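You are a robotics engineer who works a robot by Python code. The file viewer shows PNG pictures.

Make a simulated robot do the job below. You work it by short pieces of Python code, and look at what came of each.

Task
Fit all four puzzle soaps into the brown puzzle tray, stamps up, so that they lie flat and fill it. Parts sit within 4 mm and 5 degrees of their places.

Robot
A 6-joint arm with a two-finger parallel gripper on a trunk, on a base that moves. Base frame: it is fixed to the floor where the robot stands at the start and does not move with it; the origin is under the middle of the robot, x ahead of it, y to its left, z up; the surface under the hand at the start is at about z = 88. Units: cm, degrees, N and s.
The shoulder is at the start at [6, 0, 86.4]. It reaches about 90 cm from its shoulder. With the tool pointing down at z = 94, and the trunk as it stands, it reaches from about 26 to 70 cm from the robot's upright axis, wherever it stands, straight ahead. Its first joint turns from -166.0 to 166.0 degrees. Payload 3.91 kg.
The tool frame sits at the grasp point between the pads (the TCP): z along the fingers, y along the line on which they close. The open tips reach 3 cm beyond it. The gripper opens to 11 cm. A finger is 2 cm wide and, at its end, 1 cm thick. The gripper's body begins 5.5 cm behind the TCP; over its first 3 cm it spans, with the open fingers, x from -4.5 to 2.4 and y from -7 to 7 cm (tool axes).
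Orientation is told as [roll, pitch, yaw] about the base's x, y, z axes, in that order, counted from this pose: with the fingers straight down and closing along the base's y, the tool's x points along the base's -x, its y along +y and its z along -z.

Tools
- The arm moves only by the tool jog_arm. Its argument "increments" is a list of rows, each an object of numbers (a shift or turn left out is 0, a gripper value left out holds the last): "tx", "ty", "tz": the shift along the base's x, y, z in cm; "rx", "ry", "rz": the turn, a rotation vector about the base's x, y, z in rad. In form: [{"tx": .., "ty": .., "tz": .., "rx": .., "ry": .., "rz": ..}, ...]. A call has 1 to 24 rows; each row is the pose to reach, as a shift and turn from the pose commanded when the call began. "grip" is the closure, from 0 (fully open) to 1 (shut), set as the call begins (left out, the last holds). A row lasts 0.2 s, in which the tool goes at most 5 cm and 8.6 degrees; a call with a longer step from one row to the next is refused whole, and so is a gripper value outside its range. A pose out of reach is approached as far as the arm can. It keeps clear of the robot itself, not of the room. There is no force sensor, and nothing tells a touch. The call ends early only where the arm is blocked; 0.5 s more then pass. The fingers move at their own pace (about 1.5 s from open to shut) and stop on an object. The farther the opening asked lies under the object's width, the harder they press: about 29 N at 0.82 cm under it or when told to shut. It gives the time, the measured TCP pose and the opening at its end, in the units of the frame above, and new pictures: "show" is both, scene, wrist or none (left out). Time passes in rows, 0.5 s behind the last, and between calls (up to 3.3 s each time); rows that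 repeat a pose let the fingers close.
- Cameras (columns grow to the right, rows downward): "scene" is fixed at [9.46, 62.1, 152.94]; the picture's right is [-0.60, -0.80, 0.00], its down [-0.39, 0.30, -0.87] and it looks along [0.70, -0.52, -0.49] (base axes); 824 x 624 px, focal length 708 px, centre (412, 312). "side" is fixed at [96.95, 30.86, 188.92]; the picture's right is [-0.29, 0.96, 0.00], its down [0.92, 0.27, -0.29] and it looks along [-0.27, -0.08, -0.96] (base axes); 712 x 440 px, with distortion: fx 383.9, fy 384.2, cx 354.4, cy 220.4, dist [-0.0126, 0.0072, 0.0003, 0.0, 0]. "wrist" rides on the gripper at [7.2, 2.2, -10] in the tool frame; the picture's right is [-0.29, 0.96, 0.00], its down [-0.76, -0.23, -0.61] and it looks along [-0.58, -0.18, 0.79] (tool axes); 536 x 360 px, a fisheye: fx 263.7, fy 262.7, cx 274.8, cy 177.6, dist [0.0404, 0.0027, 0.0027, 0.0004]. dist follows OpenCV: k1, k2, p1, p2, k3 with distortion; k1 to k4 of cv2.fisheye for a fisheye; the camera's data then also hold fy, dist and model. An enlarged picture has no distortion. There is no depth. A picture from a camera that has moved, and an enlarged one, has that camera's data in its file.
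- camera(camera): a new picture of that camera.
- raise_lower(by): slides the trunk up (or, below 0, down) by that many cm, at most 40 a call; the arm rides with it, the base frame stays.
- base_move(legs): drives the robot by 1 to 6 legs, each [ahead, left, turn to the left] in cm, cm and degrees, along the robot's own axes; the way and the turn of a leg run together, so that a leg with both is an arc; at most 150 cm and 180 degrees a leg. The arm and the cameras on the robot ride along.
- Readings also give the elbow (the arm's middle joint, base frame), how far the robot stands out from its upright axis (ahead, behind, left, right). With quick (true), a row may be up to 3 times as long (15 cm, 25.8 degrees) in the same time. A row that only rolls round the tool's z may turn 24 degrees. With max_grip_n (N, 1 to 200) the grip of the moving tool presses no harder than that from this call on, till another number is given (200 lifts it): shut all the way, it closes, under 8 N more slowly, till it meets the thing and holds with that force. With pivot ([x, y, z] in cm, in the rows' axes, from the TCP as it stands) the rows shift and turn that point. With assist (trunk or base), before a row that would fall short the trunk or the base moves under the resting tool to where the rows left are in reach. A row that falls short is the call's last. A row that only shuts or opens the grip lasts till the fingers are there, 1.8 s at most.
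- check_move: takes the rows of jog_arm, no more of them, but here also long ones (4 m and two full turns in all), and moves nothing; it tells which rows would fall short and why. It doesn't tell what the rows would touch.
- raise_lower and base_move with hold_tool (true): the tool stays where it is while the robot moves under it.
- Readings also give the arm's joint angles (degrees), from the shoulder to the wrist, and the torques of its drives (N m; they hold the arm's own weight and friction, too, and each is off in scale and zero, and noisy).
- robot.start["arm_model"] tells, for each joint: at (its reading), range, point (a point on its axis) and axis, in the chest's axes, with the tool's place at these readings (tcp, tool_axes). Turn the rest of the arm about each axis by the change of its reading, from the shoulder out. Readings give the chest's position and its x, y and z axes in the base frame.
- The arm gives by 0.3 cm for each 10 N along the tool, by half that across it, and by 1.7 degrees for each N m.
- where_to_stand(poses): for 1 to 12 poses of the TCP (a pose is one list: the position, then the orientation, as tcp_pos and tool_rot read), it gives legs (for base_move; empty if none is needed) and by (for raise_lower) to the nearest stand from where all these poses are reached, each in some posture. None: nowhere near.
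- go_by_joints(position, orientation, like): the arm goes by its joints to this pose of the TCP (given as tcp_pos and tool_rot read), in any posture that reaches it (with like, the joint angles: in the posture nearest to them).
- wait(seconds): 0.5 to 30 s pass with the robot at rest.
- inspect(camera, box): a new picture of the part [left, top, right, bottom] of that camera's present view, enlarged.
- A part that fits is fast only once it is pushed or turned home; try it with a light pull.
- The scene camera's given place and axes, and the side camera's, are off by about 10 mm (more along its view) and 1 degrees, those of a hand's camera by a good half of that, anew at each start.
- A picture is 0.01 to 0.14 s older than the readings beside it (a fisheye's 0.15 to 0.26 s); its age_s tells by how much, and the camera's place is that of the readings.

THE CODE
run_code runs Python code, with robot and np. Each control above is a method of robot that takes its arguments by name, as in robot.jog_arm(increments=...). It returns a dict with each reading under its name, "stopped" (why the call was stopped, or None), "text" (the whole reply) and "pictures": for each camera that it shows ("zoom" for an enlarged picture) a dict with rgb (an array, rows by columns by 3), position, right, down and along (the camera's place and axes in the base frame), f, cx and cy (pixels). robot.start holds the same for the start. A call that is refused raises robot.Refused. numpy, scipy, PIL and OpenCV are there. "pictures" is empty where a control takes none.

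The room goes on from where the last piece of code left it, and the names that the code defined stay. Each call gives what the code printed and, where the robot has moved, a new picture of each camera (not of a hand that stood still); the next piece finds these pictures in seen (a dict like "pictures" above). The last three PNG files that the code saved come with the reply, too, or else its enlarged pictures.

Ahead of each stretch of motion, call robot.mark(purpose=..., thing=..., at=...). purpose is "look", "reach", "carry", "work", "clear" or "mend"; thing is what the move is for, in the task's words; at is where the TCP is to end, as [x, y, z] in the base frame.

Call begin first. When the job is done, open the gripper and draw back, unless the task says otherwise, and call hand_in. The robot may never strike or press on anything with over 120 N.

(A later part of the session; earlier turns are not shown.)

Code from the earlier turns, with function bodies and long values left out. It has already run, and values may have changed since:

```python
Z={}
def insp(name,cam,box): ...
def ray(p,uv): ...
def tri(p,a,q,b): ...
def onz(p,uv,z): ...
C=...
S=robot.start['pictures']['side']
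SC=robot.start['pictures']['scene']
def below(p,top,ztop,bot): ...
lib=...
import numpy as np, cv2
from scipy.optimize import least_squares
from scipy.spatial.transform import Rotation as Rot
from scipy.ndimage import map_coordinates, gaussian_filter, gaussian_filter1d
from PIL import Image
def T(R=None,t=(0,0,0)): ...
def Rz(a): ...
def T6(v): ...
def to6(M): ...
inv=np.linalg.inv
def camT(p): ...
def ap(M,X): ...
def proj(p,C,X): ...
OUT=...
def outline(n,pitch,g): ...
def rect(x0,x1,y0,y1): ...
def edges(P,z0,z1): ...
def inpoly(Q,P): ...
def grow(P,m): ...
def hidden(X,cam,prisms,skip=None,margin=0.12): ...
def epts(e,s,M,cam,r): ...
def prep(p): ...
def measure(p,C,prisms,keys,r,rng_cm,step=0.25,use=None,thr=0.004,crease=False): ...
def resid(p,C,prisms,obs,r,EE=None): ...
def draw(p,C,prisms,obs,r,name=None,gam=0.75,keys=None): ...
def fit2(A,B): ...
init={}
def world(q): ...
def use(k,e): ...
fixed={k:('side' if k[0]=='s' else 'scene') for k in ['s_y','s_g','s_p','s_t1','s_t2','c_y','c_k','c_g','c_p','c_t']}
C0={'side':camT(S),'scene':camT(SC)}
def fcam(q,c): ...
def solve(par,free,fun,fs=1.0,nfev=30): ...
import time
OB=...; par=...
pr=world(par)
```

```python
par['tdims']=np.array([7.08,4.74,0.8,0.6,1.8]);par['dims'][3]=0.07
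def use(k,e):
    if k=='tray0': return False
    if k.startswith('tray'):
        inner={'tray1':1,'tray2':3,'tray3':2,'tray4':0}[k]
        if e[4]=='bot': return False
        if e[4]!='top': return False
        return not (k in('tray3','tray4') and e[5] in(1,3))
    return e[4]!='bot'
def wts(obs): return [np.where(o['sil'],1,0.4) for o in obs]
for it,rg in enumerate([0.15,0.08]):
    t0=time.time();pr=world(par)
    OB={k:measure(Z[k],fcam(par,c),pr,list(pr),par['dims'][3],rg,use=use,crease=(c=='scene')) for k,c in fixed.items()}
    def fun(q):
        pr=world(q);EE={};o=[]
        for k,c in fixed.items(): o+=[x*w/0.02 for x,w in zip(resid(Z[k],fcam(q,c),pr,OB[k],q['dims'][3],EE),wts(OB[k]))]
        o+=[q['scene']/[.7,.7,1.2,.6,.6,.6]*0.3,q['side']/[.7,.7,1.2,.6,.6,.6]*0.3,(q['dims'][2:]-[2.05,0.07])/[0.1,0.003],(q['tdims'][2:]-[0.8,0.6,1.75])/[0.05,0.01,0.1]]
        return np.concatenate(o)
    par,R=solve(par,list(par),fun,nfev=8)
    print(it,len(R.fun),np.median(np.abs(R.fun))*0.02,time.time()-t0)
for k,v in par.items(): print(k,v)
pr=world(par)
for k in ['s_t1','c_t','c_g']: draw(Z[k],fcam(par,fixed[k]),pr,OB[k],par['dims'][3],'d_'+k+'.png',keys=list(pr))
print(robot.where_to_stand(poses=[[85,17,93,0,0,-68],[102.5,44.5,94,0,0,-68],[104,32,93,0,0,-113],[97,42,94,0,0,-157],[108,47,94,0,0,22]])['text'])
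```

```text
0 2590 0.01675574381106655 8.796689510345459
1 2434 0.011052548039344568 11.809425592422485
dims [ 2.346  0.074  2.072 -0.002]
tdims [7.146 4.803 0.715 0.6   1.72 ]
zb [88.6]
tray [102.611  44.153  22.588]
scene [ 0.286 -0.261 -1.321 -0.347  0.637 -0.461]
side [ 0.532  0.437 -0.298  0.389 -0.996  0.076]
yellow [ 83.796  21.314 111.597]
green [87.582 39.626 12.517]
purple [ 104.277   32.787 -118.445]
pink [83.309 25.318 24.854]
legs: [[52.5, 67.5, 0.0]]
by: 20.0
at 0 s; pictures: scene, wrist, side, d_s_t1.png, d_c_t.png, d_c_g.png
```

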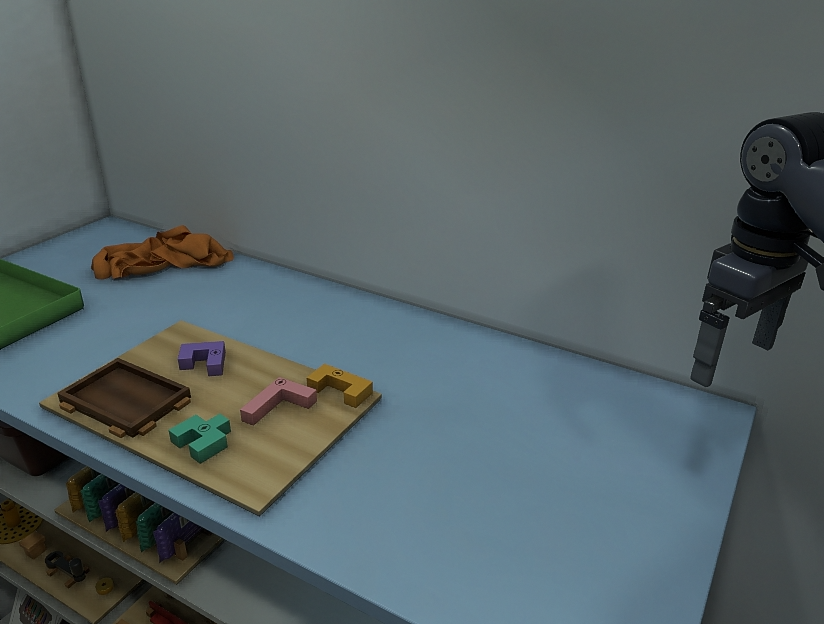

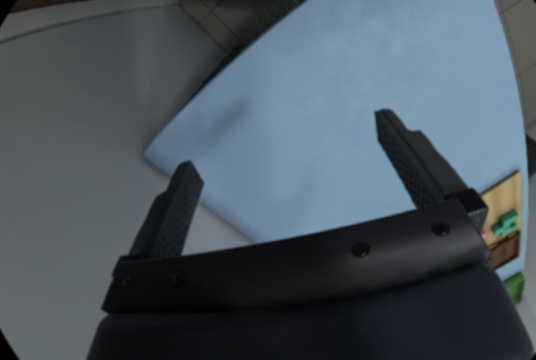

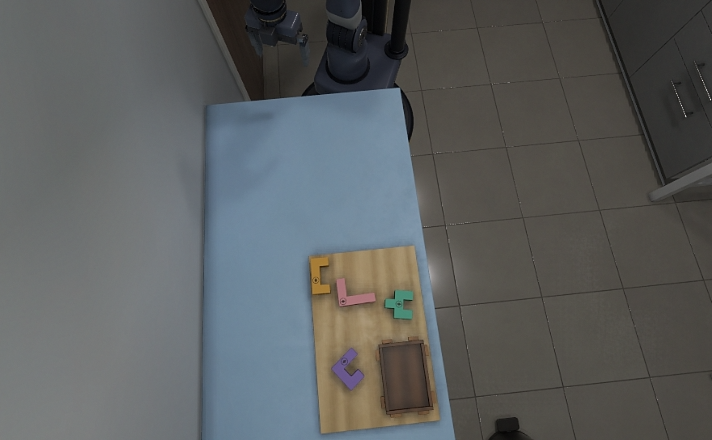

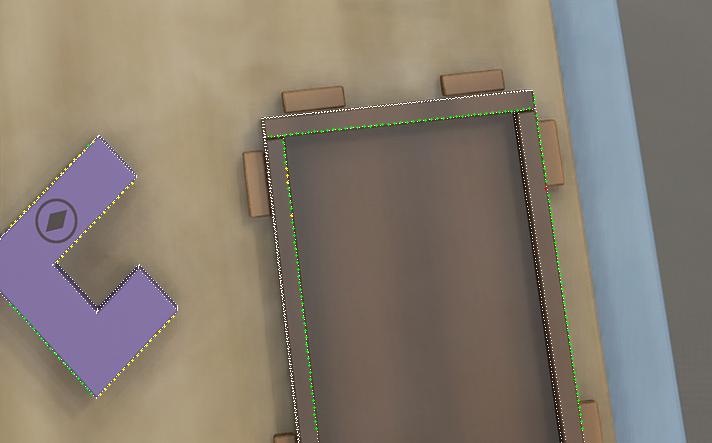

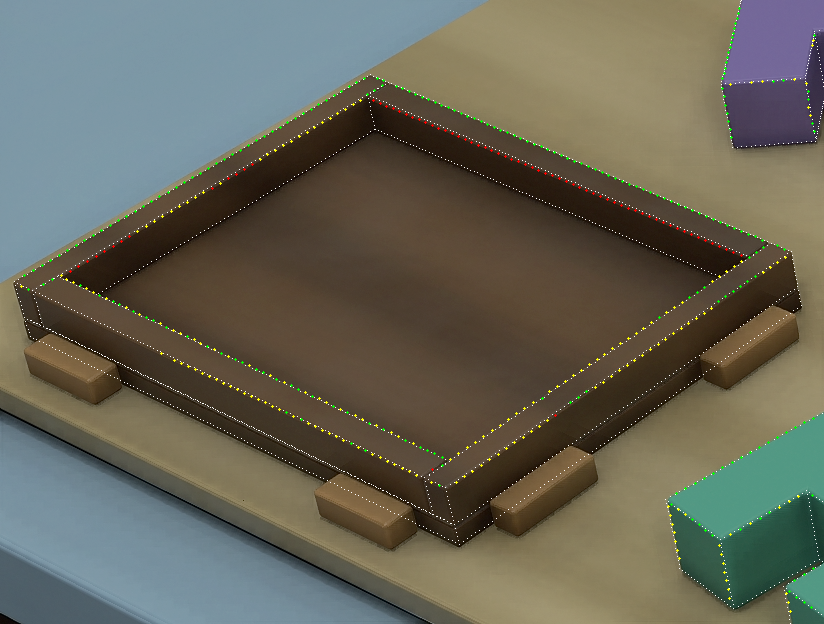

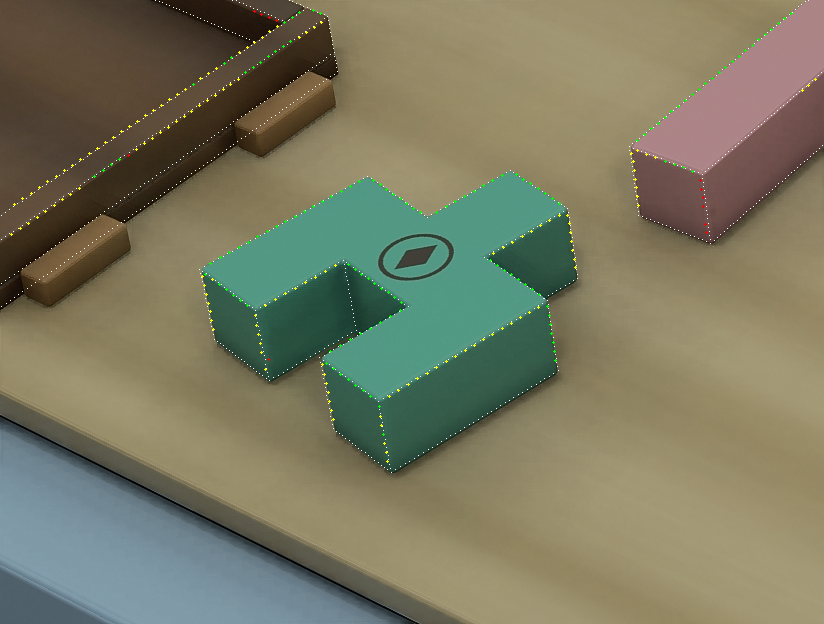

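```python
def rayC(p,Cm,uv): return Cm[:3,:3]@np.array([(uv[0]-p['cx'])/p['f'],(uv[1]-p['cy'])/p['f'],1])
def onzC(p,Cm,uv,z):
    d=rayC(p,Cm,uv);return Cm[:3,3]+d*(z-Cm[2,3])/d[2]
A=22.5;U=np.array([np.cos(np.radians(A)),np.sin(np.radians(A))]);Nn=np.array([-U[1],U[0]])
un=lambda X:np.array([X[:2]@U,X[:2]@Nn])
for uv in [(400,88),(455,439),(207,105)]: print('side',uv,un(onzC(S,fcam(par,'side'),uv,88)))
for uv in [(0,410),(410,622),(757,405),(701,622)]: print('scene',uv,un(onzC(SC,fcam(par,'scene'),uv,88)))
for z in (40,50,55,60,65,70): print('shelf',z,un(onzC(SC,fcam(par,'scene'),(0,487),z)),un(onzC(SC,fcam(par,'scene'),(205,620),z)))
p=insp('sh','scene',[0,400,300,624]);Image.fromarray(np.clip((p['rgb']/255.)**0.6*255,0,255).astype('uint8')).save('sh.png')
```

```text
side (400, 88) [29.992 11.332]
side (455, 439) [126.474  11.353]
side (207, 105) [ 29.519 -47.996]
scene (0, 410) [126.266  12.431]
scene (410, 622) [55.766 12.152]
scene (757, 405) [ 29.274 -47.813]
scene (701, 622) [29.151 -3.731]
shelf 40 [169.311  -1.411] [105.691   0.132]
shelf 50 [157.224   3.5  ] [99.193  4.907]
shelf 55 [151.18    5.956] [95.945  7.295]
shelf 60 [145.137   8.411] [92.696  9.683]
shelf 65 [139.093  10.867] [89.447 12.07 ]
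shelf 70 [133.05   13.322] [86.199 14.458]
sh 2.75 times; it has an f, cx and cy of its own 1945.5 1131.6 -233.0 (624, 824, 3)
at 0 s; pictures: sh.png
```

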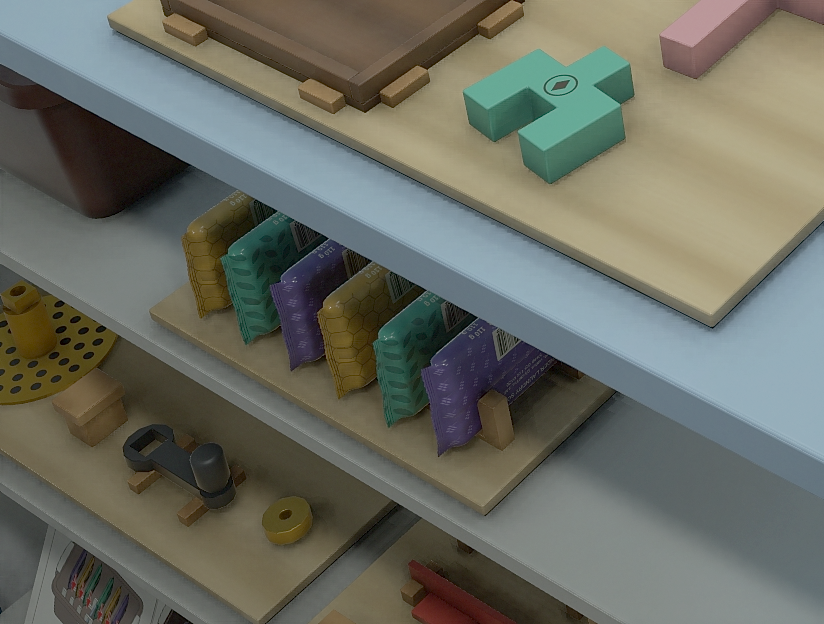

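```python
xy=lambda u,n:u*U+n*Nn
p0=np.array([-0.1,0.0]);p1=xy(-5,34);p2=xy(98,47.3);turn=-67.5
ch=p2-p1;th=np.radians(turn);L=np.linalg.norm(ch)*(th/2)/np.sin(th/2);a0=np.arctan2(ch[1],ch[0])-th/2
legs=[[*(p1-p0),0.0],[L*np.cos(a0),L*np.sin(a0),turn]]
legs=[[round(float(x),1) for x in l] for l in legs];print(legs,p2)
ss=np.linspace(0,1,101);pts=p1+np.cumsum(np.c_[np.cos(a0+th*ss),np.sin(a0+th*ss)],0)*L/101
q=np.array([un(p) for p in pts]);d=np.hypot(np.maximum(29.7-q[:,0],0),np.maximum(q[:,1]-12,0));print('clearance',d.min()-29.6,d[:80].min()-29.6,q[:,1].max())
end=p2+Rz(turn)[:2,:2]@[39.5,-5.2]
robot.mark(purpose='reach',thing='green puzzle soap',at=[float(end[0]),float(end[1]),113.0])
r=robot.base_move(legs=legs);print(r['text'])
```

```text
[[-17.5, 29.5, 0.0], [48.9, 98.6, -67.5]] [72.439 81.202]
clearance 5.684252927213144 8.638410944871126 57.17253467289263
time_s: 7.4
tcp_pos: [82.35, 43.24, 113.03]
tool_rot: [0.1, 0.0, -66.3]
gripper_width: 11.01
joint angles: [8.9, 7.5, 0.0, 59.0, 0.0, 113.5, -8.9]
joint torques: [0.34, -5.89, -0.01, -6.5, 0.13, -0.03, -0.05]
elbow: [74.03, 74.19, 123.16]
trunk travel left (down, up): [-30.4, 28.6]
robot x, y, heading: [71.16, 81.33, -66.3]
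stands out: [44.0, 29.6, 29.6, 29.6]
chest position: [71.31, 81.41, 86.5]
chest axes: [[0.4015, -0.9159, -0.0002], [0.9159, 0.4015, -0.0003], [0.0003, -0.0001, 1.0]]
cut short: leg 2
at 7 s; pictures: scene, wrist, side
```

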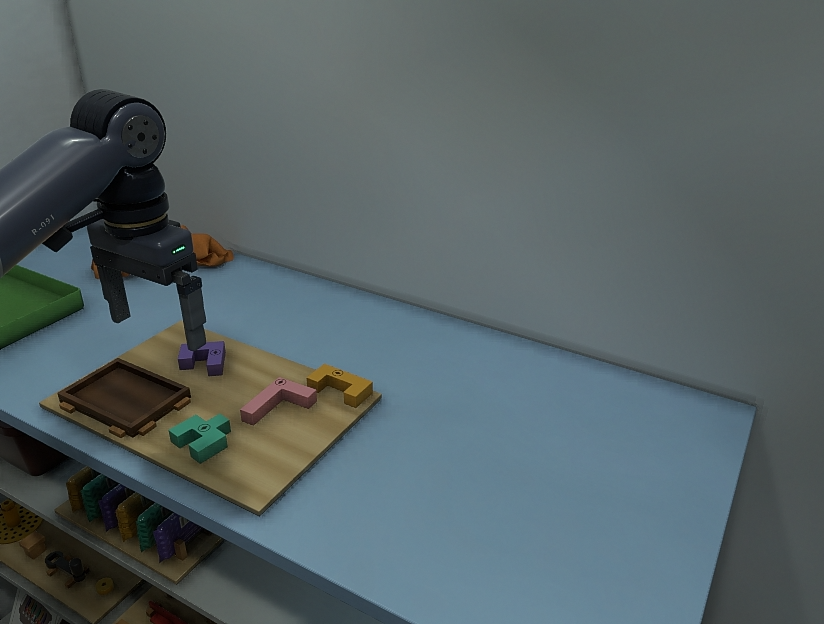

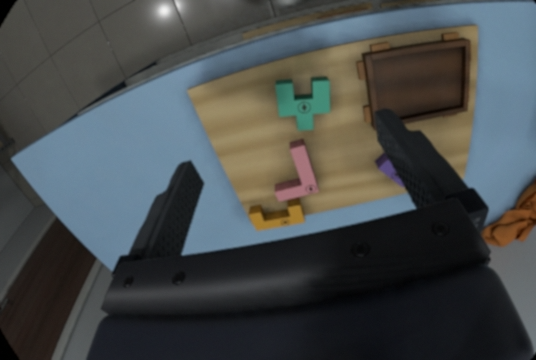

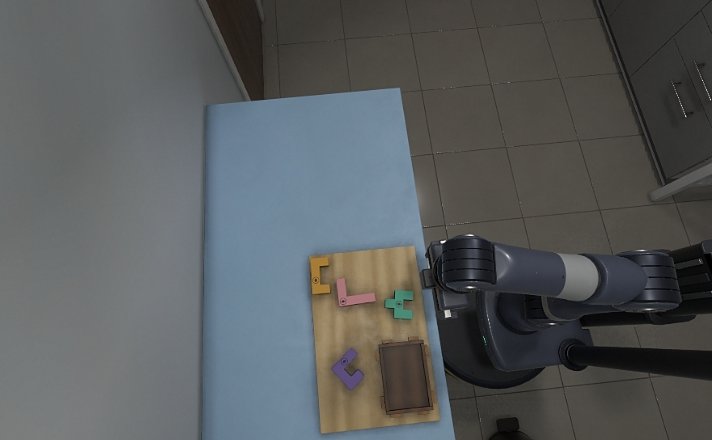

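```python
print(r['stopped'],[k for k in r])
R1=r
p=insp('fl','side',[420,230,712,440]);Image.fromarray(np.clip((p['rgb']/255.)**0.6*255,0,255).astype('uint8')).save('fl.png')
W=seen['wrist'];print({a:b for a,b in W.items() if a!='rgb'})
insp('w1_g','wrist',[255,60,350,150])
insp('w1_k','wrist',[240,135,335,235])
insp('w1_t','wrist',[350,20,480,135])
insp('w1_p','wrist',[360,95,450,195])
insp('w1_f','wrist',[145,145,225,225])
insp('c1_f','scene',[85,255,222,359])
def gam(k,name=None,g=0.6): Image.fromarray(np.clip((Z[k]['rgb']/255.)**g*255,0,255).astype('uint8')).save(name or k+'.png')
gam('fl');gam('w1_t',g=0.8);gam('c1_f')
```

```text
None ['stopped', 'text', 'time_s', 'tcp_pos', 'tool_rot', 'gripper_width', 'joint angles', 'joint torques', 'elbow', 'trunk travel left (down, up)', 'robot x, y, heading', 'stands out', 'chest position', 'chest axes', 'cut short', 'pictures']
fl 2.10 times; it has an f, cx and cy of its own 806.0 -44.2 -20.2 (443, 712, 3)
{'position': array([ 81.41,  50.61, 122.87]), 'right': array([ 0.993,  0.119, -0.001]), 'down': array([ 0.095, -0.788,  0.608]), 'along': array([ 0.072, -0.604, -0.794]), 'f': 263.7, 'cx': 274.8, 'cy': 177.6, 'fy': 262.7, 'dist': array([0.04 , 0.003, 0.003, 0.   ]), 'model': 'fisheye', 'age_s': 0.206}
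w1_g 5.20 times; it has an f, cx and cy of its own 1371.5 109.5 674.8 (536, 536, 3)
w1_k 5.19 times; it has an f, cx and cy of its own 1369.9 198.9 227.2 (536, 536, 3)
w1_t 2.54 times; it has an f, cx and cy of its own 670.1 -197.4 606.6 (536, 536, 3)
w1_p 4.44 times; it has an f, cx and cy of its own 1171.4 -391.3 442.4 (536, 536, 3)
w1_f 5.90 times; it has an f, cx and cy of its own 1554.9 832.7 219.9 (536, 536, 3)
c1_f 6.00 times; it has an f, cx and cy of its own 4249.8 1963.0 342.0 (624, 824, 3)
at 7 s; pictures: fl.png, w1_t.png, c1_f.png
```

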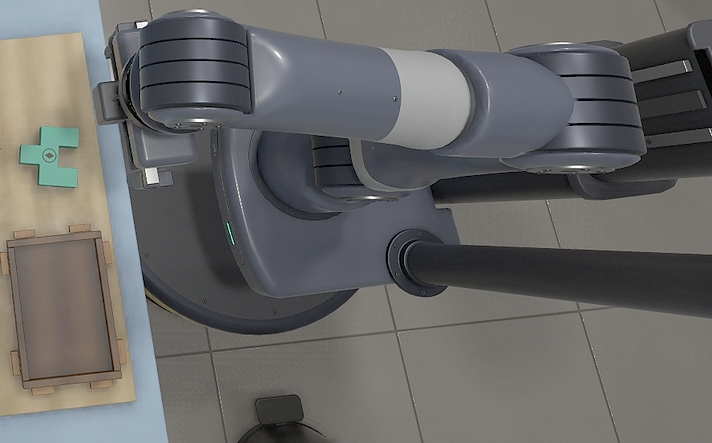

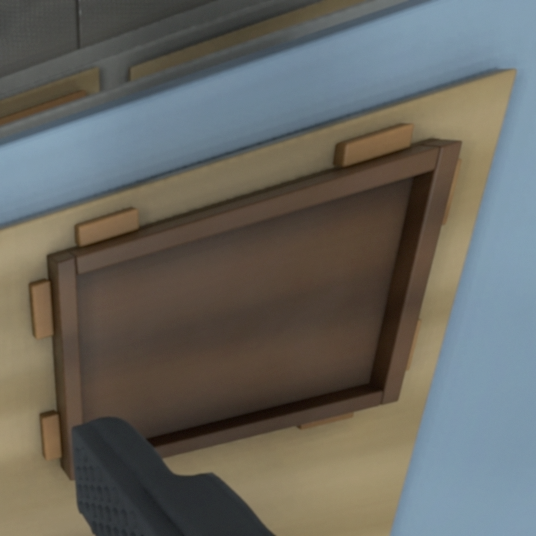

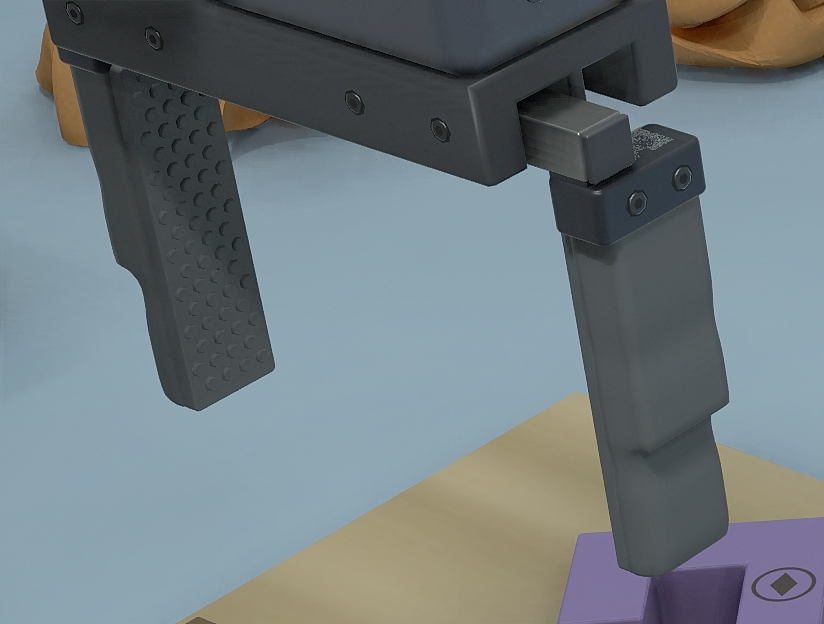

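```python
R0=np.diag([-1.,1,-1])
def toolT(r): return T(Rot.from_euler('xyz',r['tool_rot'],degrees=True).as_matrix()@R0,r['tcp_pos'])
Hs=[inv(toolT(robot.start))@camT(robot.start['pictures']['wrist']),inv(toolT(R1))@camT(W)]
print(Hs[0],Hs[1])
H0=Hs[0].copy();H0[:3,3]=[7.2,2.2,-10]
FL=T(np.diag([1.,-1,-1]))
def fingers(Tt,w,q):
    M=Tt@FL;hw,tz,dw=q['fin'];h=w/2+dw
    return {'finA':(M,rect(-hw,hw,h,h+0.3),-tz,4),'finB':(M,rect(-hw,hw,-h-0.3,-h),-tz,4),
            'occA':(M,rect(-0.97,0.97,h+0.3,h+1.0),-tz+0.05,5),'occB':(M,rect(-0.97,0.97,-h-1.0,-h-0.3),-tz+0.05,5),
            'occA2':(M,rect(-1,1,h+0.3,h+1.7),-0.8,6),'occB2':(M,rect(-1,1,-h-1.7,-h-0.3),-0.8,6),
            'occ':(M,rect(-3.2,2.4,-5.6,5.6),5.5,16)}
ST={0:dict(T=toolT(robot.start),w=11.0),1:dict(T=toolT(R1),w=11.0)}
par['fin']=np.array([1.0,3.0,0.0]);par['he']=np.zeros(6);par['st0']=np.zeros(6);par['st1']=np.zeros(6)
def stT(q,i):
    M=ST[i]['T'].copy();d=q['st%d'%i];M[:3,3]+=d[:3];M[:3,:3]=Rot.from_rotvec(np.radians(d[3:])).as_matrix()@M[:3,:3];return M
def wcam(q,i): return stT(q,i)@H0@T6(q['he'])
# hand-picked corner points for a first alignment
PT=[('w_f1','w',0,(1,-5.5,3),(381,91)),('w_f1','w',0,(-1,-5.5,3),(424,164)),('w_f2','w',0,(1,5.5,3),(78,126)),('w_f2','w',0,(-1,5.5,3),(83,211)),
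('c1_f','scene',1,(1,5.5,3),(199,411)),('c1_f','scene',1,(-1,5.5,3),(275,369)),('c1_f','scene',1,(1,-5.5,3),(619,567)),
('c_f','scene',0,(-1,-5.5,3),(494,349)),('c_f','scene',0,(1,-5.5,3),(594,393)),('c_f','scene',0,(1,5.5,3),(250,599))]
for k,c,i,X,uv in PT:
    Cm=wcam(par,i) if c=='w' else fcam(par,c);Xw=ap(stT(par,i),X);print(k,X,(proj(Z[k],Cm,Xw)-uv)/Z[k]['f']*ap(inv(Cm),Xw)[2])
pr={**world(par),**fingers(stT(par,1),11,par)}
for k in ['w1_g','w1_k','w1_t']: draw(Z[k],wcam(par,1),pr,[],0,'d_'+k+'.png',keys=list(pr))
```

```text
[[ -0.29   -0.759  -0.583   7.18 ]
 [  0.957  -0.23   -0.176   2.22 ]
 [ -0.     -0.609   0.794 -10.11 ]
 [  0.      0.      0.      1.   ]] [[-0.29  -0.76  -0.581  7.126]
 [ 0.957 -0.229 -0.178  2.119]
 [ 0.003 -0.608  0.794 -9.836]
 [ 0.     0.     0.     1.   ]]
w_f1 (1, -5.5, 3) [-0.584 -0.399]
w_f1 (-1, -5.5, 3) [-0.509 -0.304]
w_f2 (1, 5.5, 3) [-0.445 -0.395]
w_f2 (-1, 5.5, 3) [-0.441 -0.325]
c1_f (1, 5.5, 3) [-0.204  0.201]
c1_f (-1, 5.5, 3) [-0.135  0.164]
c1_f (1, -5.5, 3) [-0.367  0.136]
c_f (-1, -5.5, 3) [-1.287  0.092]
c_f (1, -5.5, 3) [-1.328  0.119]
c_f (1, 5.5, 3) [-1.058  0.002]
at 7 s; pictures: d_w1_g.png, d_w1_k.png, d_w1_t.png
```

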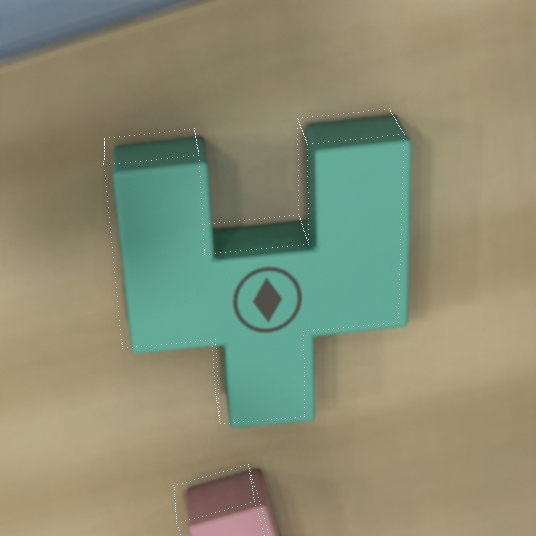

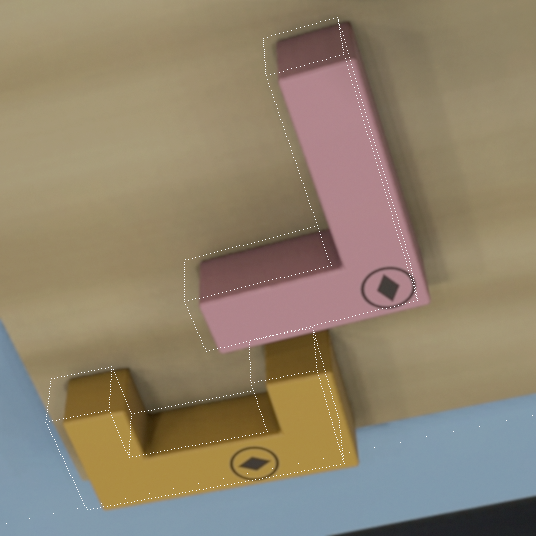

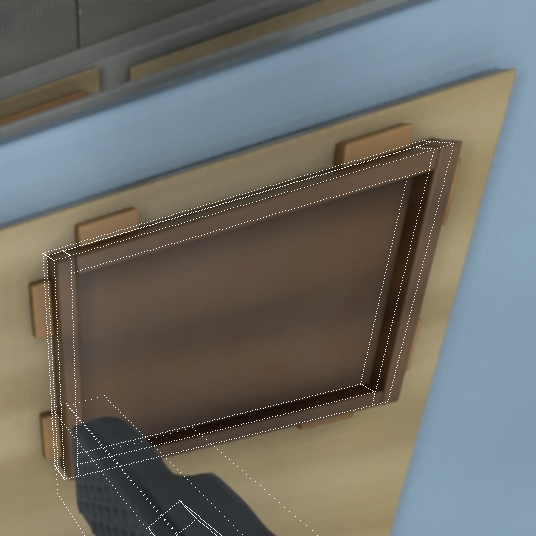

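```python
lib2=r'''
def eab(P,z0,z1):
    N=len(P);Q=np.roll(P,-1,0);a=np.empty((N,3,3));b=np.empty((N,3,3))
    a[:,:,:2]=P[:,None];b[:,0,:2]=Q;b[:,1,:2]=Q;b[:,2,:2]=P
    a[:,0,2]=z1;b[:,0,2]=z1;a[:,1,2]=z0;b[:,1,2]=z0;a[:,2,2]=z0;b[:,2,2]=z1
    return a.reshape(-1,3),b.reshape(-1,3)
def flat(obs,prisms,C,wc=0.35):
    F={}
    for o in obs:
        M,P,z0,z1=prisms[o['k']];e=edges(P,z0,z1)[o['ei']]
        off=(epts(e,o['s'],M,C[:3,3],1.0)[0]-epts(e,o['s'],M,C[:3,3],0.0)[0])@M[:3,:3]
        n=len(o['s']);w=np.where(o['sil'],1,wc)*min(1,np.sqrt(12/n))
        F.setdefault(o['k'],[]).append((np.full(n,o['ei']),o['s'],off,o['uv'],o['n']/o['ppc'][:,None],w))
    return {k:[np.concatenate(x) for x in zip(*v)] for k,v in F.items()}
def fres(p,C,prisms,F,r,cache):
    out=[]
    for k,(ei,s,off,uv,n,w) in F.items():
        M,P,z0,z1=prisms[k]
        if k not in cache: cache[k]=eab(P,z0,z1)
        a,b=cache[k];X=a[ei]+(b[ei]-a[ei])*s[:,None]+r*off
        x=((proj(p,C,ap(M,X))-uv)*n).sum(1)/0.025
        out.append(np.sign(x)*np.sqrt(np.log1p(x*x))*w)
    return out
def solve(par,free,fun,nfev=10):
    def un(x):
        q=dict(par);i=0
        for k in free: q[k]=x[i:i+len(par[k])];i+=len(par[k])
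        return q
    x0=np.concatenate([par[k] for k in free])
    R=least_squares(lambda d:fun(un(x0+d)),np.zeros(len(x0)),max_nfev=nfev,diff_step=None,method='trf',x_scale=0.1)
    sd=np.sqrt(np.diag(np.linalg.pinv(R.jac.T@R.jac)));i=0;SD={}
    for k in free: SD[k]=sd[i:i+len(par[k])];i+=len(par[k])
    return un(x0+R.x),R,SD
'''
open('lib2.py','w').write(lib2);exec(lib2)
RB=0.05
# picture registry: name -> (camera, station)
PIC={k:(c,0) for k,c in fixed.items()}
PIC.update({'w_f1':('w',0),'w_f2':('w',0),'c_f':('scene',0),'c1_f':('scene',1),'w1_g':('w',1),'w1_k':('w',1),'w1_t':('w',1),'w1_p':('w',1),'w1_f':('w',1)})
def cam(q,k):
    c,i=PIC[k];return wcam(q,i) if c=='w' else fcam(q,c)
WHERE={0:{},1:{}}   # station -> {piece: ('held',param) | ('tray',param)}
def scene_at(q,i,base=None):
    pr=dict(base or world(q));Tt=stT(q,i)
    for n,(how,key) in WHERE.get(i,{}).items():
        _,P,z0,z1=pr[n];v=q[key]
        if how=='held': M=Tt@HELD0[key]@T6(v)
        else: M=pr['tray0'][0]@T(Rz(v[2]),[v[0],v[1],q['tdims'][3]])
        pr[n]=(M,P,z0,z1)
    pr.update(fingers(Tt,ST[i]['w'],q));return pr
HELD0={}
def use(k,e):
    if k=='tray0' or k.startswith('occ'): return False
    if k.startswith('fin'):
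        inner=0 if k=='finA' else 2
        if e[4]=='bot': return e[5]==inner
        return e[4]=='ver' and e[5] in (inner,inner+1)
    if k.startswith('tray'):
        if e[4]!='top': return False
        return not (k in('tray3','tray4') and e[5] in(1,3))
    return e[4]!='bot'
def priors(q):
    o=[q['scene']/[.8,.8,1.3,.7,.7,.7],q['side']/[.8,.8,1.3,.7,.7,.7],q['he']/[.4,.4,.7,.45,.45,.45],(q['dims'][2:]-[2.07,0.05])/[0.1,0.01],
       (q['tdims'][2:]-[0.8,0.6,1.75])/[0.01,0.01,0.1],(q['fin']-[1,3,0])/[0.03,0.01,0.03]]
    for i in ST: o.append(q['st%d'%i]/ST[i].get('sd',[.1,.1,.1,.1,.1,.1]))
    return o
CP=[('w1_g','green',[(114,170),(410,139),(133,352),(407,324),(231,428)]),('w1_k','pink',[(278,79),(430,303),(221,352)]),('w1_k','yellow',[(105,510),(358,464)])]
pr=world(par);CPX=[]
for k,n,uvs in CP:
    M,P,_,h=pr[n];q=proj(Z[k],cam(par,k),ap(M,np.c_[P,np.full(len(P),h)]))
    for uv in uvs: CPX.append((k,n,np.linalg.norm(q-uv,axis=1).argmin(),uv))
FF={k:flat(OB[k],pr,cam(par,k)) for k in fixed}
def fun(q):
    pr=world(q);o=priors(q);ca={}
    for k in fixed: o+=fres(Z[k],cam(q,k),pr,FF[k],RB,ca)
    for k,c,i,X,uv in PT:
        Cm=cam(q,k);Xw=ap(stT(q,i),X);o.append((proj(Z[k],Cm,Xw)-uv)/Z[k]['f']*ap(inv(Cm),Xw)[2]/0.04)
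    for k,n,j,uv in CPX:
        M,P,_,h=pr[n];Xw=ap(M,np.r_[P[j],h]);Cm=cam(q,k);o.append((proj(Z[k],Cm,Xw)-uv)/Z[k]['f']*ap(inv(Cm),Xw)[2]/0.04)
    return np.concatenate(o)
t0=time.time();par,R,SD=solve(par,list(par),fun,25);print(time.time()-t0,R.fun[-40:])
OBS={};FF={}
def remeasure(keys,rg):
    for k in keys:
        pr=scene_at(par,PIC[k][1]);Cm=cam(par,k)
        OBS[k]=measure(Z[k],Cm,pr,[x for x in pr if not x.startswith('occ')],RB,rg,use=use,crease=PIC[k][0]!='side');FF[k]=flat(OBS[k],pr,Cm)
def mkfun(keys,extra=None):
    def fun(q):
        base=world(q);o=priors(q);prs={};cas={}
        for k in keys:
            i=PIC[k][1]
            if i not in prs: prs[i]=scene_at(q,i,base);cas[i]={}
            o+=fres(Z[k],cam(q,k),prs[i],FF[k],RB,cas[i])
        if extra: o+=extra(q)
        return np.concatenate(o)
    return fun
for rg in (0.15,0.08):
    remeasure(PIC,rg);par,R,SD=solve(par,list(par),mkfun(list(PIC)),15);print(time.time()-t0,len(R.fun),R.cost)
for k,v in par.items(): print(k,v,SD[k])
def show(k,keys=None,g=0.75):
    pr=scene_at(par,PIC[k][1]);return draw(Z[k],cam(par,k),pr,OBS.get(k,[]),RB,'d_'+k+'.png',gam=g,keys=[x for x in pr if not x.startswith('occ')] if keys is None else keys)
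def sheet(ks,name,keys=None):
    ims=[show(k,keys) for k in ks];h=max(i.shape[0] for i in ims)
    Image.fromarray(np.hstack([np.pad(i,((0,h-i.shape[0]),(0,0),(0,0))) for i in ims])).save(name)
sheet(['w_f1','w_f2'],'s1.png');sheet(['w1_g','w1_t'],'s2.png')
Image.open('s1.png').save('s1.png');show('c1_f')
```

```text
15.4868905544281 [-0.275 -0.62   1.582  1.065 -1.217 -0.72  -0.78   0.393 -0.738  0.208  1.716 -0.94  -2.272  0.056 -0.567 -0.101 -0.801  0.996  1.713 -0.714 -0.346
  0.464  1.42  -0.939 -0.103  0.503  0.685  0.301 -0.073 -0.651  0.094  0.086  0.599 -1.363 -0.531  0.927 -1.806  0.741  0.651 -0.276]
35.702301263809204 4041 291.0193629781043
49.8331663608551 4023 247.17503685697483
dims [2.292 0.069 2.104 0.05 ] [0.005 0.002 0.071 0.01 ]
tdims [6.966 4.656 0.777 0.6   1.718] [0.015 0.011 0.007 0.01  0.071]
zb [89.303] [0.112]
tray [101.578  44.529  22.73 ] [0.115 0.099 0.074]
scene [-0.161  0.01  -0.115 -0.253  0.53  -0.593] [0.11  0.079 0.172 0.023 0.06  0.036]
side [-0.545  0.064  1.333  0.285  0.04  -0.404] [0.254 0.246 0.191 0.142 0.136 0.077]
yellow [ 83.284  22.131 111.752] [0.088 0.079 0.098]
green [86.874 40.052 12.791] [0.094 0.089 0.081]
purple [ 103.264   33.397 -118.377] [0.116 0.092 0.088]
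pink [82.775 26.027 25.06 ] [0.087 0.08  0.08 ]
fin [1.006 3.    0.083] [0.006 0.01  0.013]
he [-0.276 -0.279 -0.43  -0.044 -0.732  0.048] [0.017 0.02  0.036 0.068 0.057 0.04 ]
st0 [ 0.027  0.039  0.068  0.042 -0.081 -0.012] [0.088 0.09  0.073 0.086 0.071 0.065]
st1 [-0.03  -0.033 -0.061  0.023  0.151  0.019] [0.088 0.09  0.073 0.065 0.062 0.071]
at 7 s; pictures: s2.png, s1.png, d_c1_f.png
```

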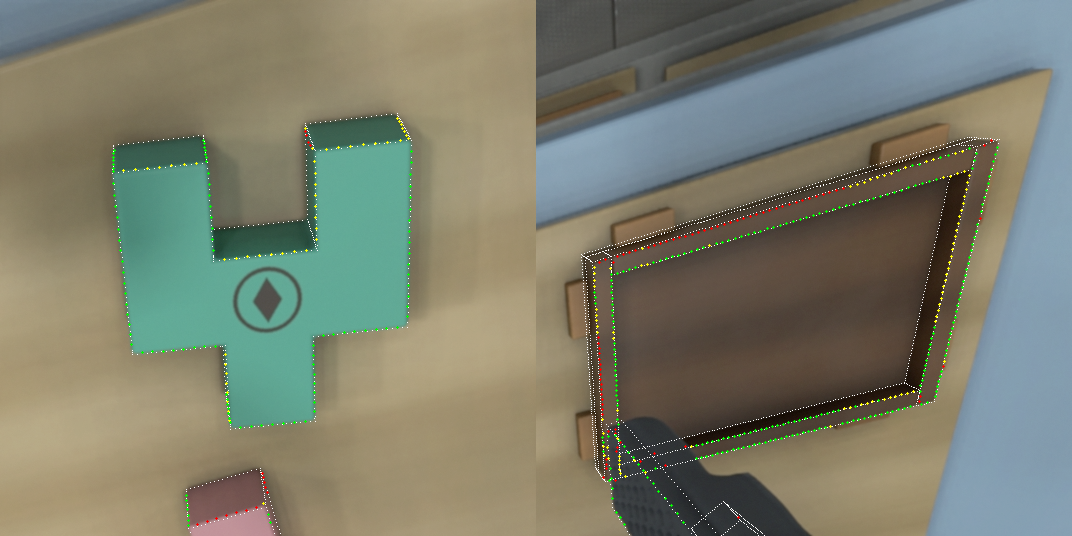

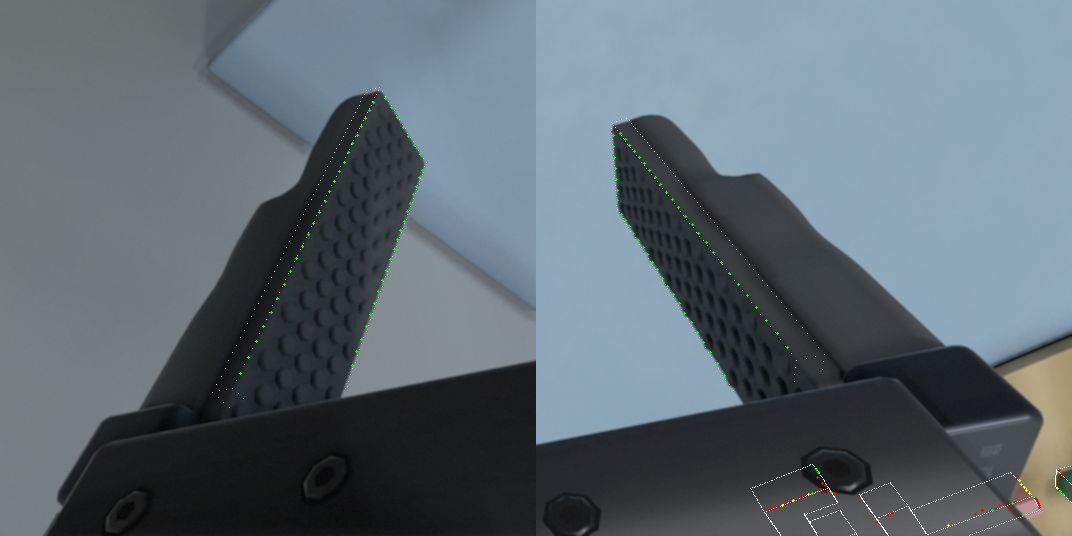

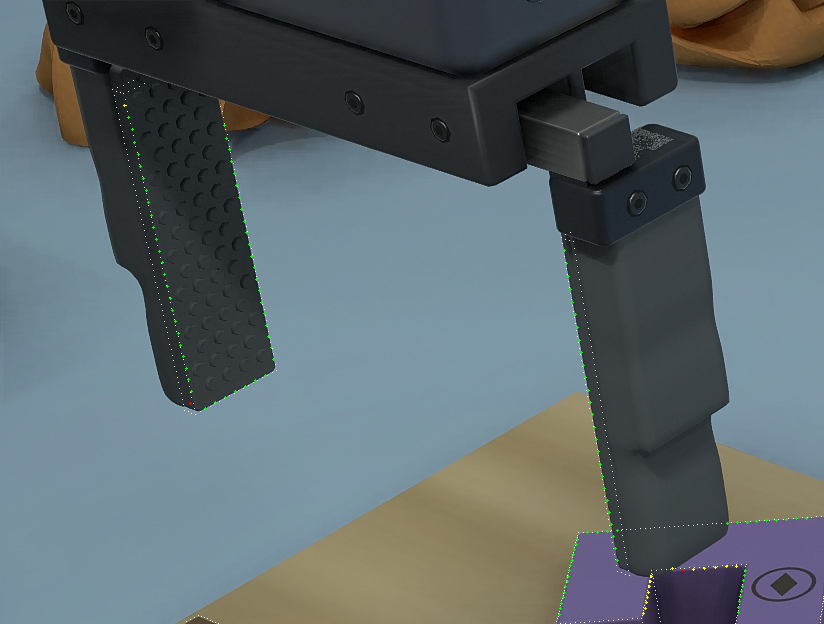

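```python
def hidden(X,cam_,prisms,skip=None,margin=0.12):
    D=cam_-X;Ld=np.linalg.norm(D,axis=1);D=D/Ld[:,None];ts=np.r_[np.arange(0.1,4,0.08),np.arange(4,min(45,Ld.min()-2.5),0.2)]
    Q=X[:,None]+D[:,None]*ts[None,:,None];h=np.zeros(len(X),bool)
    for k,(M,P,z0,z1) in prisms.items():
        same=skip and ((k.startswith('tray') and skip.startswith('tray')) or (skip.startswith('fin') and k[:4]=='occ'+skip[3]))
        m=-0.01 if (k==skip or same) else margin
        L=ap(inv(M),Q);lo=P.min(0)-0.3;hi=P.max(0)+0.3
        box=(L[...,0]>lo[0])&(L[...,0]<hi[0])&(L[...,1]>lo[1])&(L[...,1]<hi[1])&(L[...,2]>z0-0.3)&(L[...,2]<z1+0.3)
        if not box.any(): continue
        I,J=np.where(box);l=L[I,J];ins=inpoly(l,grow(P,m))&(l[:,2]>z0-m)&(l[:,2]<z1+m)
        if m>0: ins=(inpoly(l,grow(P,-0.01))&(l[:,2]>z0+0.01)&(l[:,2]<z1-0.01))|(ins&(ts[J]>0.45))
        h[I[ins]]=True
    return h
def yawof(M): return np.degrees(np.arctan2(-M[1,0],-M[0,0]))
Tn=stT(par,1);CMD=np.r_[Tn[:3,3],yawof(Tn)];print(CMD)
from scipy.interpolate import BSpline
def path(knots,vmax=4.0,wmax=8.0,n=None,slow_end=0.0):
    # smooth curve (control polygon) from CMD through knots [x,y,z,yaw], eased in and out
    K=np.vstack([CMD]+[np.array(k,float) for k in knots]);d=min(2,len(K)-1)
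    t=np.r_[np.zeros(d),np.linspace(0,1,len(K)-d+1),np.ones(d)];P=BSpline(t,K,d)(np.linspace(0,1,800))
    D=np.diff(P,axis=0);c=np.r_[0,np.cumsum(np.maximum(np.linalg.norm(D[:,:3],axis=1)/vmax,np.abs(D[:,3])/wmax))]
    for N in range(2,80):
        v=np.minimum(1,np.minimum((np.arange(N)+0.7)/2.2,(N-np.arange(N)-0.45)/(2.6+slow_end)))
        if v.sum()>=c[-1] and (n is None or N>=n): break
    s=np.cumsum(v)/v.sum()*c[-1];return np.stack([np.interp(s,c,P[:,j]) for j in range(4)],1)
def rows_of(P): return [dict(tx=float(p[0]-CMD[0]),ty=float(p[1]-CMD[1]),tz=float(p[2]-CMD[2]),rz=float(np.radians(p[3]-CMD[3]))) for p in P]
LOG=[]
def run(P,**kw):
    global CMD
    r=robot.jog_arm(increments=rows_of(P),**kw);CMD=np.array(P[-1],float);LOG.append((CMD.copy(),r))
    print('cmd',CMD,'rows',len(P),'stopped',r['stopped']);print(r['text']);return r
def gw(w): return float(1-w/11.0)
# grips in each soap's frame: point (x,y), tool yaw against the soap's x axis, width, depth below the top
GR={'green':dict(p=(-1.15,-0.75),yaw=-90,w=6.76,d=1.3),'purple':dict(p=(3.42,1.15),yaw=0,w=6.76,d=0.72),
    'pink':dict(p=(5.75,0),yaw=0,w=9.06,d=0.72),'yellow':dict(p=(-5.3,0),yaw=-180,w=9.06,d=0.72)}
def grasp(n,q=None):
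    q=q or par;M=world(q)[n][0];g=GR[n];X=ap(M,[*g['p'],q['dims'][2]-g['d']+3]);return np.r_[X,q[n][2]+g['yaw']]
def goal(n,q=None):
    q=q or par;M=world(q)['tray0'][0];g=GR[n];X=ap(M,[*g['p'],q['tdims'][3]+q['dims'][2]-g['d']+3]);return np.r_[X,q['tray'][2]+g['yaw']]
for n in GR:
    print(n,grasp(n),goal(n))
    for G in (grasp(n),goal(n)): print('   ',robot.check_move(increments=rows_of([G+[0,0,5,0],G]))['text'].replace('\n',' | '))
G=grasp('green');pre=G+[0,0,3.5,0]
robot.mark(purpose='reach',thing='green puzzle soap',at=G[:3].tolist())
r=run(path([pre+[0,0,5,0],pre]),grip=gw(9.0))
```

```text
[ 82.32   43.207 112.969 -66.281]
green [ 85.919  39.066  93.107 -77.209] [100.807  43.392  93.707 -67.27 ]
    every row is in reach
    every row is in reach
purple [ 102.65    29.841   93.687 -118.377] [104.288  46.911  94.287  22.73 ]
    every row is in reach
    every row is in reach
pink [87.984 28.463 93.687 25.06 ] [106.881  46.75   94.287  22.73 ]
    every row is in reach
    every row is in reach
yellow [ 85.248  17.208  93.687 -68.248] [  96.689   42.481   94.287 -157.27 ]
    every row is in reach
    every row is in reach
cmd [ 85.919  39.066  96.607 -77.209] rows 7 stopped None
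time_s: 9.3
tcp_pos: [86.13, 38.93, 96.76]
tool_rot: [0.1, 0.3, -77.0]
gripper_width: 9.01
joint angles: [5.2, 13.5, 0.0, 80.3, 0.0, 86.3, 5.5]
joint torques: [0.15, -7.73, -0.07, -6.51, 0.06, -0.06, -0.05]
elbow: [75.47, 70.65, 122.19]
joints allow a turn about the tool's z of: [160.0, -170.0]
trunk travel left (down, up): [-30.4, 28.6]
robot x, y, heading: [71.14, 81.33, -66.3]
stands out: [49.5, 29.6, 29.6, 29.6]
chest position: [71.31, 81.39, 86.5]
chest axes: [[0.4017, -0.9158, -0.0005], [0.9158, 0.4017, -0.0004], [0.0005, -0.0003, 1.0]]
at 9 s; pictures: scene, wrist, side
```

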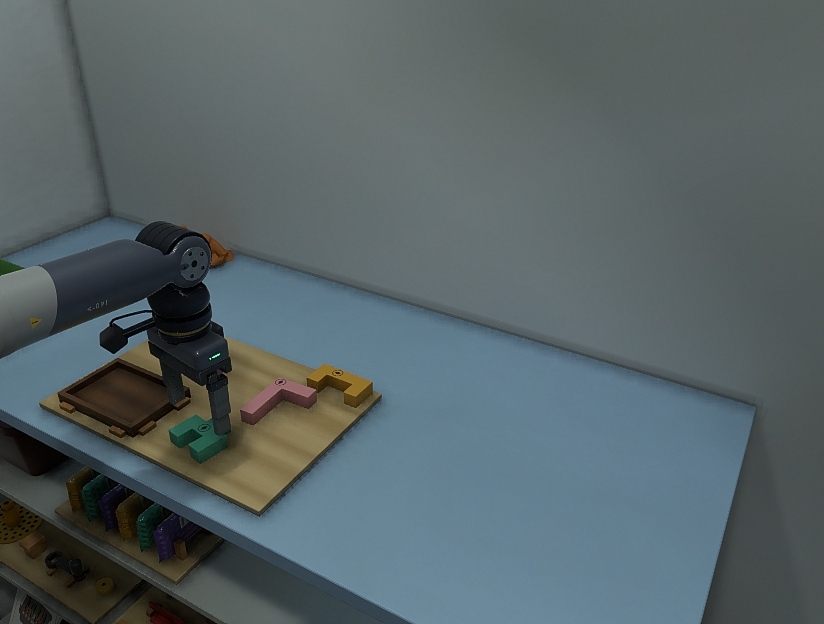

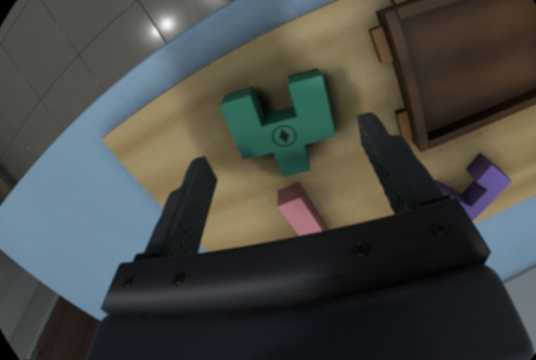

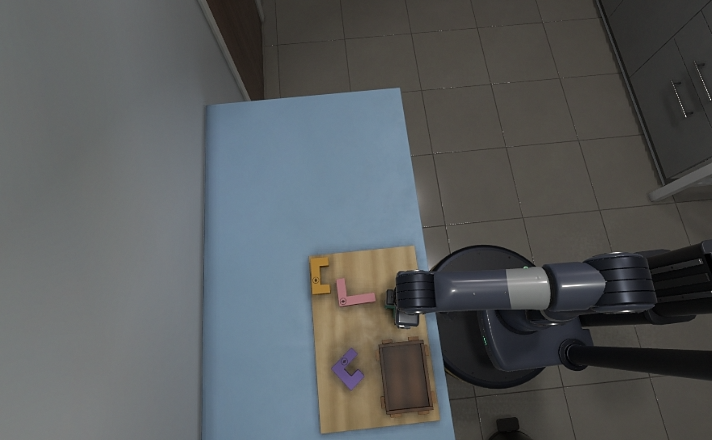

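```python
def cmdT(c): return T(Rz(c[3])@R0,c[:3])
def fish(Cm,X):
    Y=ap(inv(Cm),X);rr=np.hypot(Y[0],Y[1]);th=np.arctan2(rr,Y[2]);k=W['dist'];td=th*(1+k[0]*th**2+k[1]*th**4+k[2]*th**6+k[3]*th**8)
    return np.array([263.7*td*Y[0]/rr+274.8,262.7*td*Y[1]/rr+177.6])
def snap(name,c,i,X,half=None):
    if c=='w':
        uv=fish(wcam(par,i),X);h=half or 55;uv=np.clip(uv,[h,h],[536-h,360-h]);box=[uv[0]-h,uv[1]-h,uv[0]+h,uv[1]+h];cn='wrist'
    elif c=='scene':
        uv=proj(SC,fcam(par,c),X);h=half or 68;uv=np.clip(uv,[h,h],[824-h,624-h]);box=[uv[0]-h,uv[1]-h*.757,uv[0]+h,uv[1]+h*.757];cn=c
    else:
        uv=proj(S,fcam(par,c),X);h=half or 59;uv=np.clip(uv,[h,h*.62],[712-h,440-h*.62]);box=[uv[0]-h,uv[1]-h*.62,uv[0]+h,uv[1]+h*.62];cn=c
    Z[name]=robot.inspect(camera=cn,box=[int(round(b)) for b in box])['pictures']['zoom'];PIC[name]=(c,i);return name
def station(r,where):
    i=max(ST)+1;ST[i]=dict(T=cmdT(CMD),w=r['gripper_width'],sd=[.3,.3,.3,.4,.4,.4],read=toolT(r),cmd=CMD.copy());WHERE[i]=dict(where)
    M=toolT(r);par['st%d'%i]=np.r_[(M[:3,3]-CMD[:3])/2,np.degrees(Rot.from_matrix(M[:3,:3]@ST[i]['T'][:3,:3].T).as_rotvec())];return i
def readings(q):
    o=[]
    for i in ST:
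        if 'read' in ST[i]:
            M=stT(q,i);Rr=ST[i]['read'];o.append(np.r_[(M[:3,3]-Rr[:3,3])/0.1,np.degrees(Rot.from_matrix(M[:3,:3]@Rr[:3,:3].T).as_rotvec())/0.12])
    return o
i=station(r,{});pr=world(par)
ks=[snap('w2_g','w',i,ap(pr['green'][0],[-1.15,-1,2]),70),snap('w2_t','w',i,ap(pr['tray0'][0],[-5,0,1.7]),75),snap('w2_p','w',i,ap(pr['purple'][0],[1,2,2]),50),
    snap('w2_a','w',i,ap(stT(par,i),[0,4.5,1.5])),snap('w2_b','w',i,ap(stT(par,i),[0,-4.5,1.5])),snap('c2','scene',i,ap(stT(par,i),[0,0,3]))]
t0=time.time()
for rg in (0.35,0.15):
    remeasure(ks,rg);par,R,SD=solve(par,['st2'],mkfun(ks,readings),15);print(par['st2'],R.cost)
remeasure(PIC,0.08);par,R,SD=solve(par,list(par),mkfun(list(PIC),readings),12);print(time.time()-t0,len(R.fun),R.cost)
for k,v in par.items(): print(k,v,SD[k])
sheet(['w2_g','w2_t'],'s1.png');sheet(['w2_a','w2_b'],'s2.png');sheet(['c2'],'s3.png')
```

```text
[-0.058  0.     0.215  0.477 -0.07   0.306] 113.60682063130514
[-0.059  0.     0.214  0.478 -0.075  0.305] 98.1235650392011
18.042762994766235 4913 292.04968127275833
dims [2.288 0.067 2.097 0.05 ] [0.004 0.002 0.071 0.01 ]
tdims [6.95  4.642 0.775 0.6   1.726] [0.013 0.009 0.006 0.01  0.071]
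zb [89.331] [0.095]
tray [101.618  44.487  22.709] [0.081 0.072 0.065]
scene [-0.194 -0.061  0.032 -0.28   0.536 -0.563] [0.095 0.068 0.147 0.021 0.052 0.032]
side [-0.402  0.019  1.423  0.228 -0.056 -0.346] [0.24  0.237 0.162 0.14  0.131 0.069]
yellow [ 83.33   22.113 111.719] [0.063 0.062 0.094]
green [86.932 40.011 12.764] [0.066 0.064 0.069]
purple [ 103.297   33.357 -118.376] [0.081 0.068 0.078]
pink [82.829 26.01  24.996] [0.062 0.061 0.071]
fin [1.015 3.    0.097] [0.005 0.01  0.01 ]
he [-0.271 -0.25  -0.481  0.045 -0.747  0.015] [0.015 0.018 0.03  0.06  0.049 0.034]
st0 [ 0.127  0.028  0.028  0.05  -0.111 -0.054] [0.083 0.085 0.063 0.084 0.068 0.059]
st1 [ 0.077 -0.101 -0.079 -0.028  0.212 -0.05 ] [0.063 0.065 0.059 0.057 0.054 0.061]
st2 [ 0.004 -0.053  0.19   0.347 -0.031  0.231] [0.064 0.063 0.061 0.068 0.051 0.062]
at 9 s; pictures: s2.png, d_c2.png, s3.png
```

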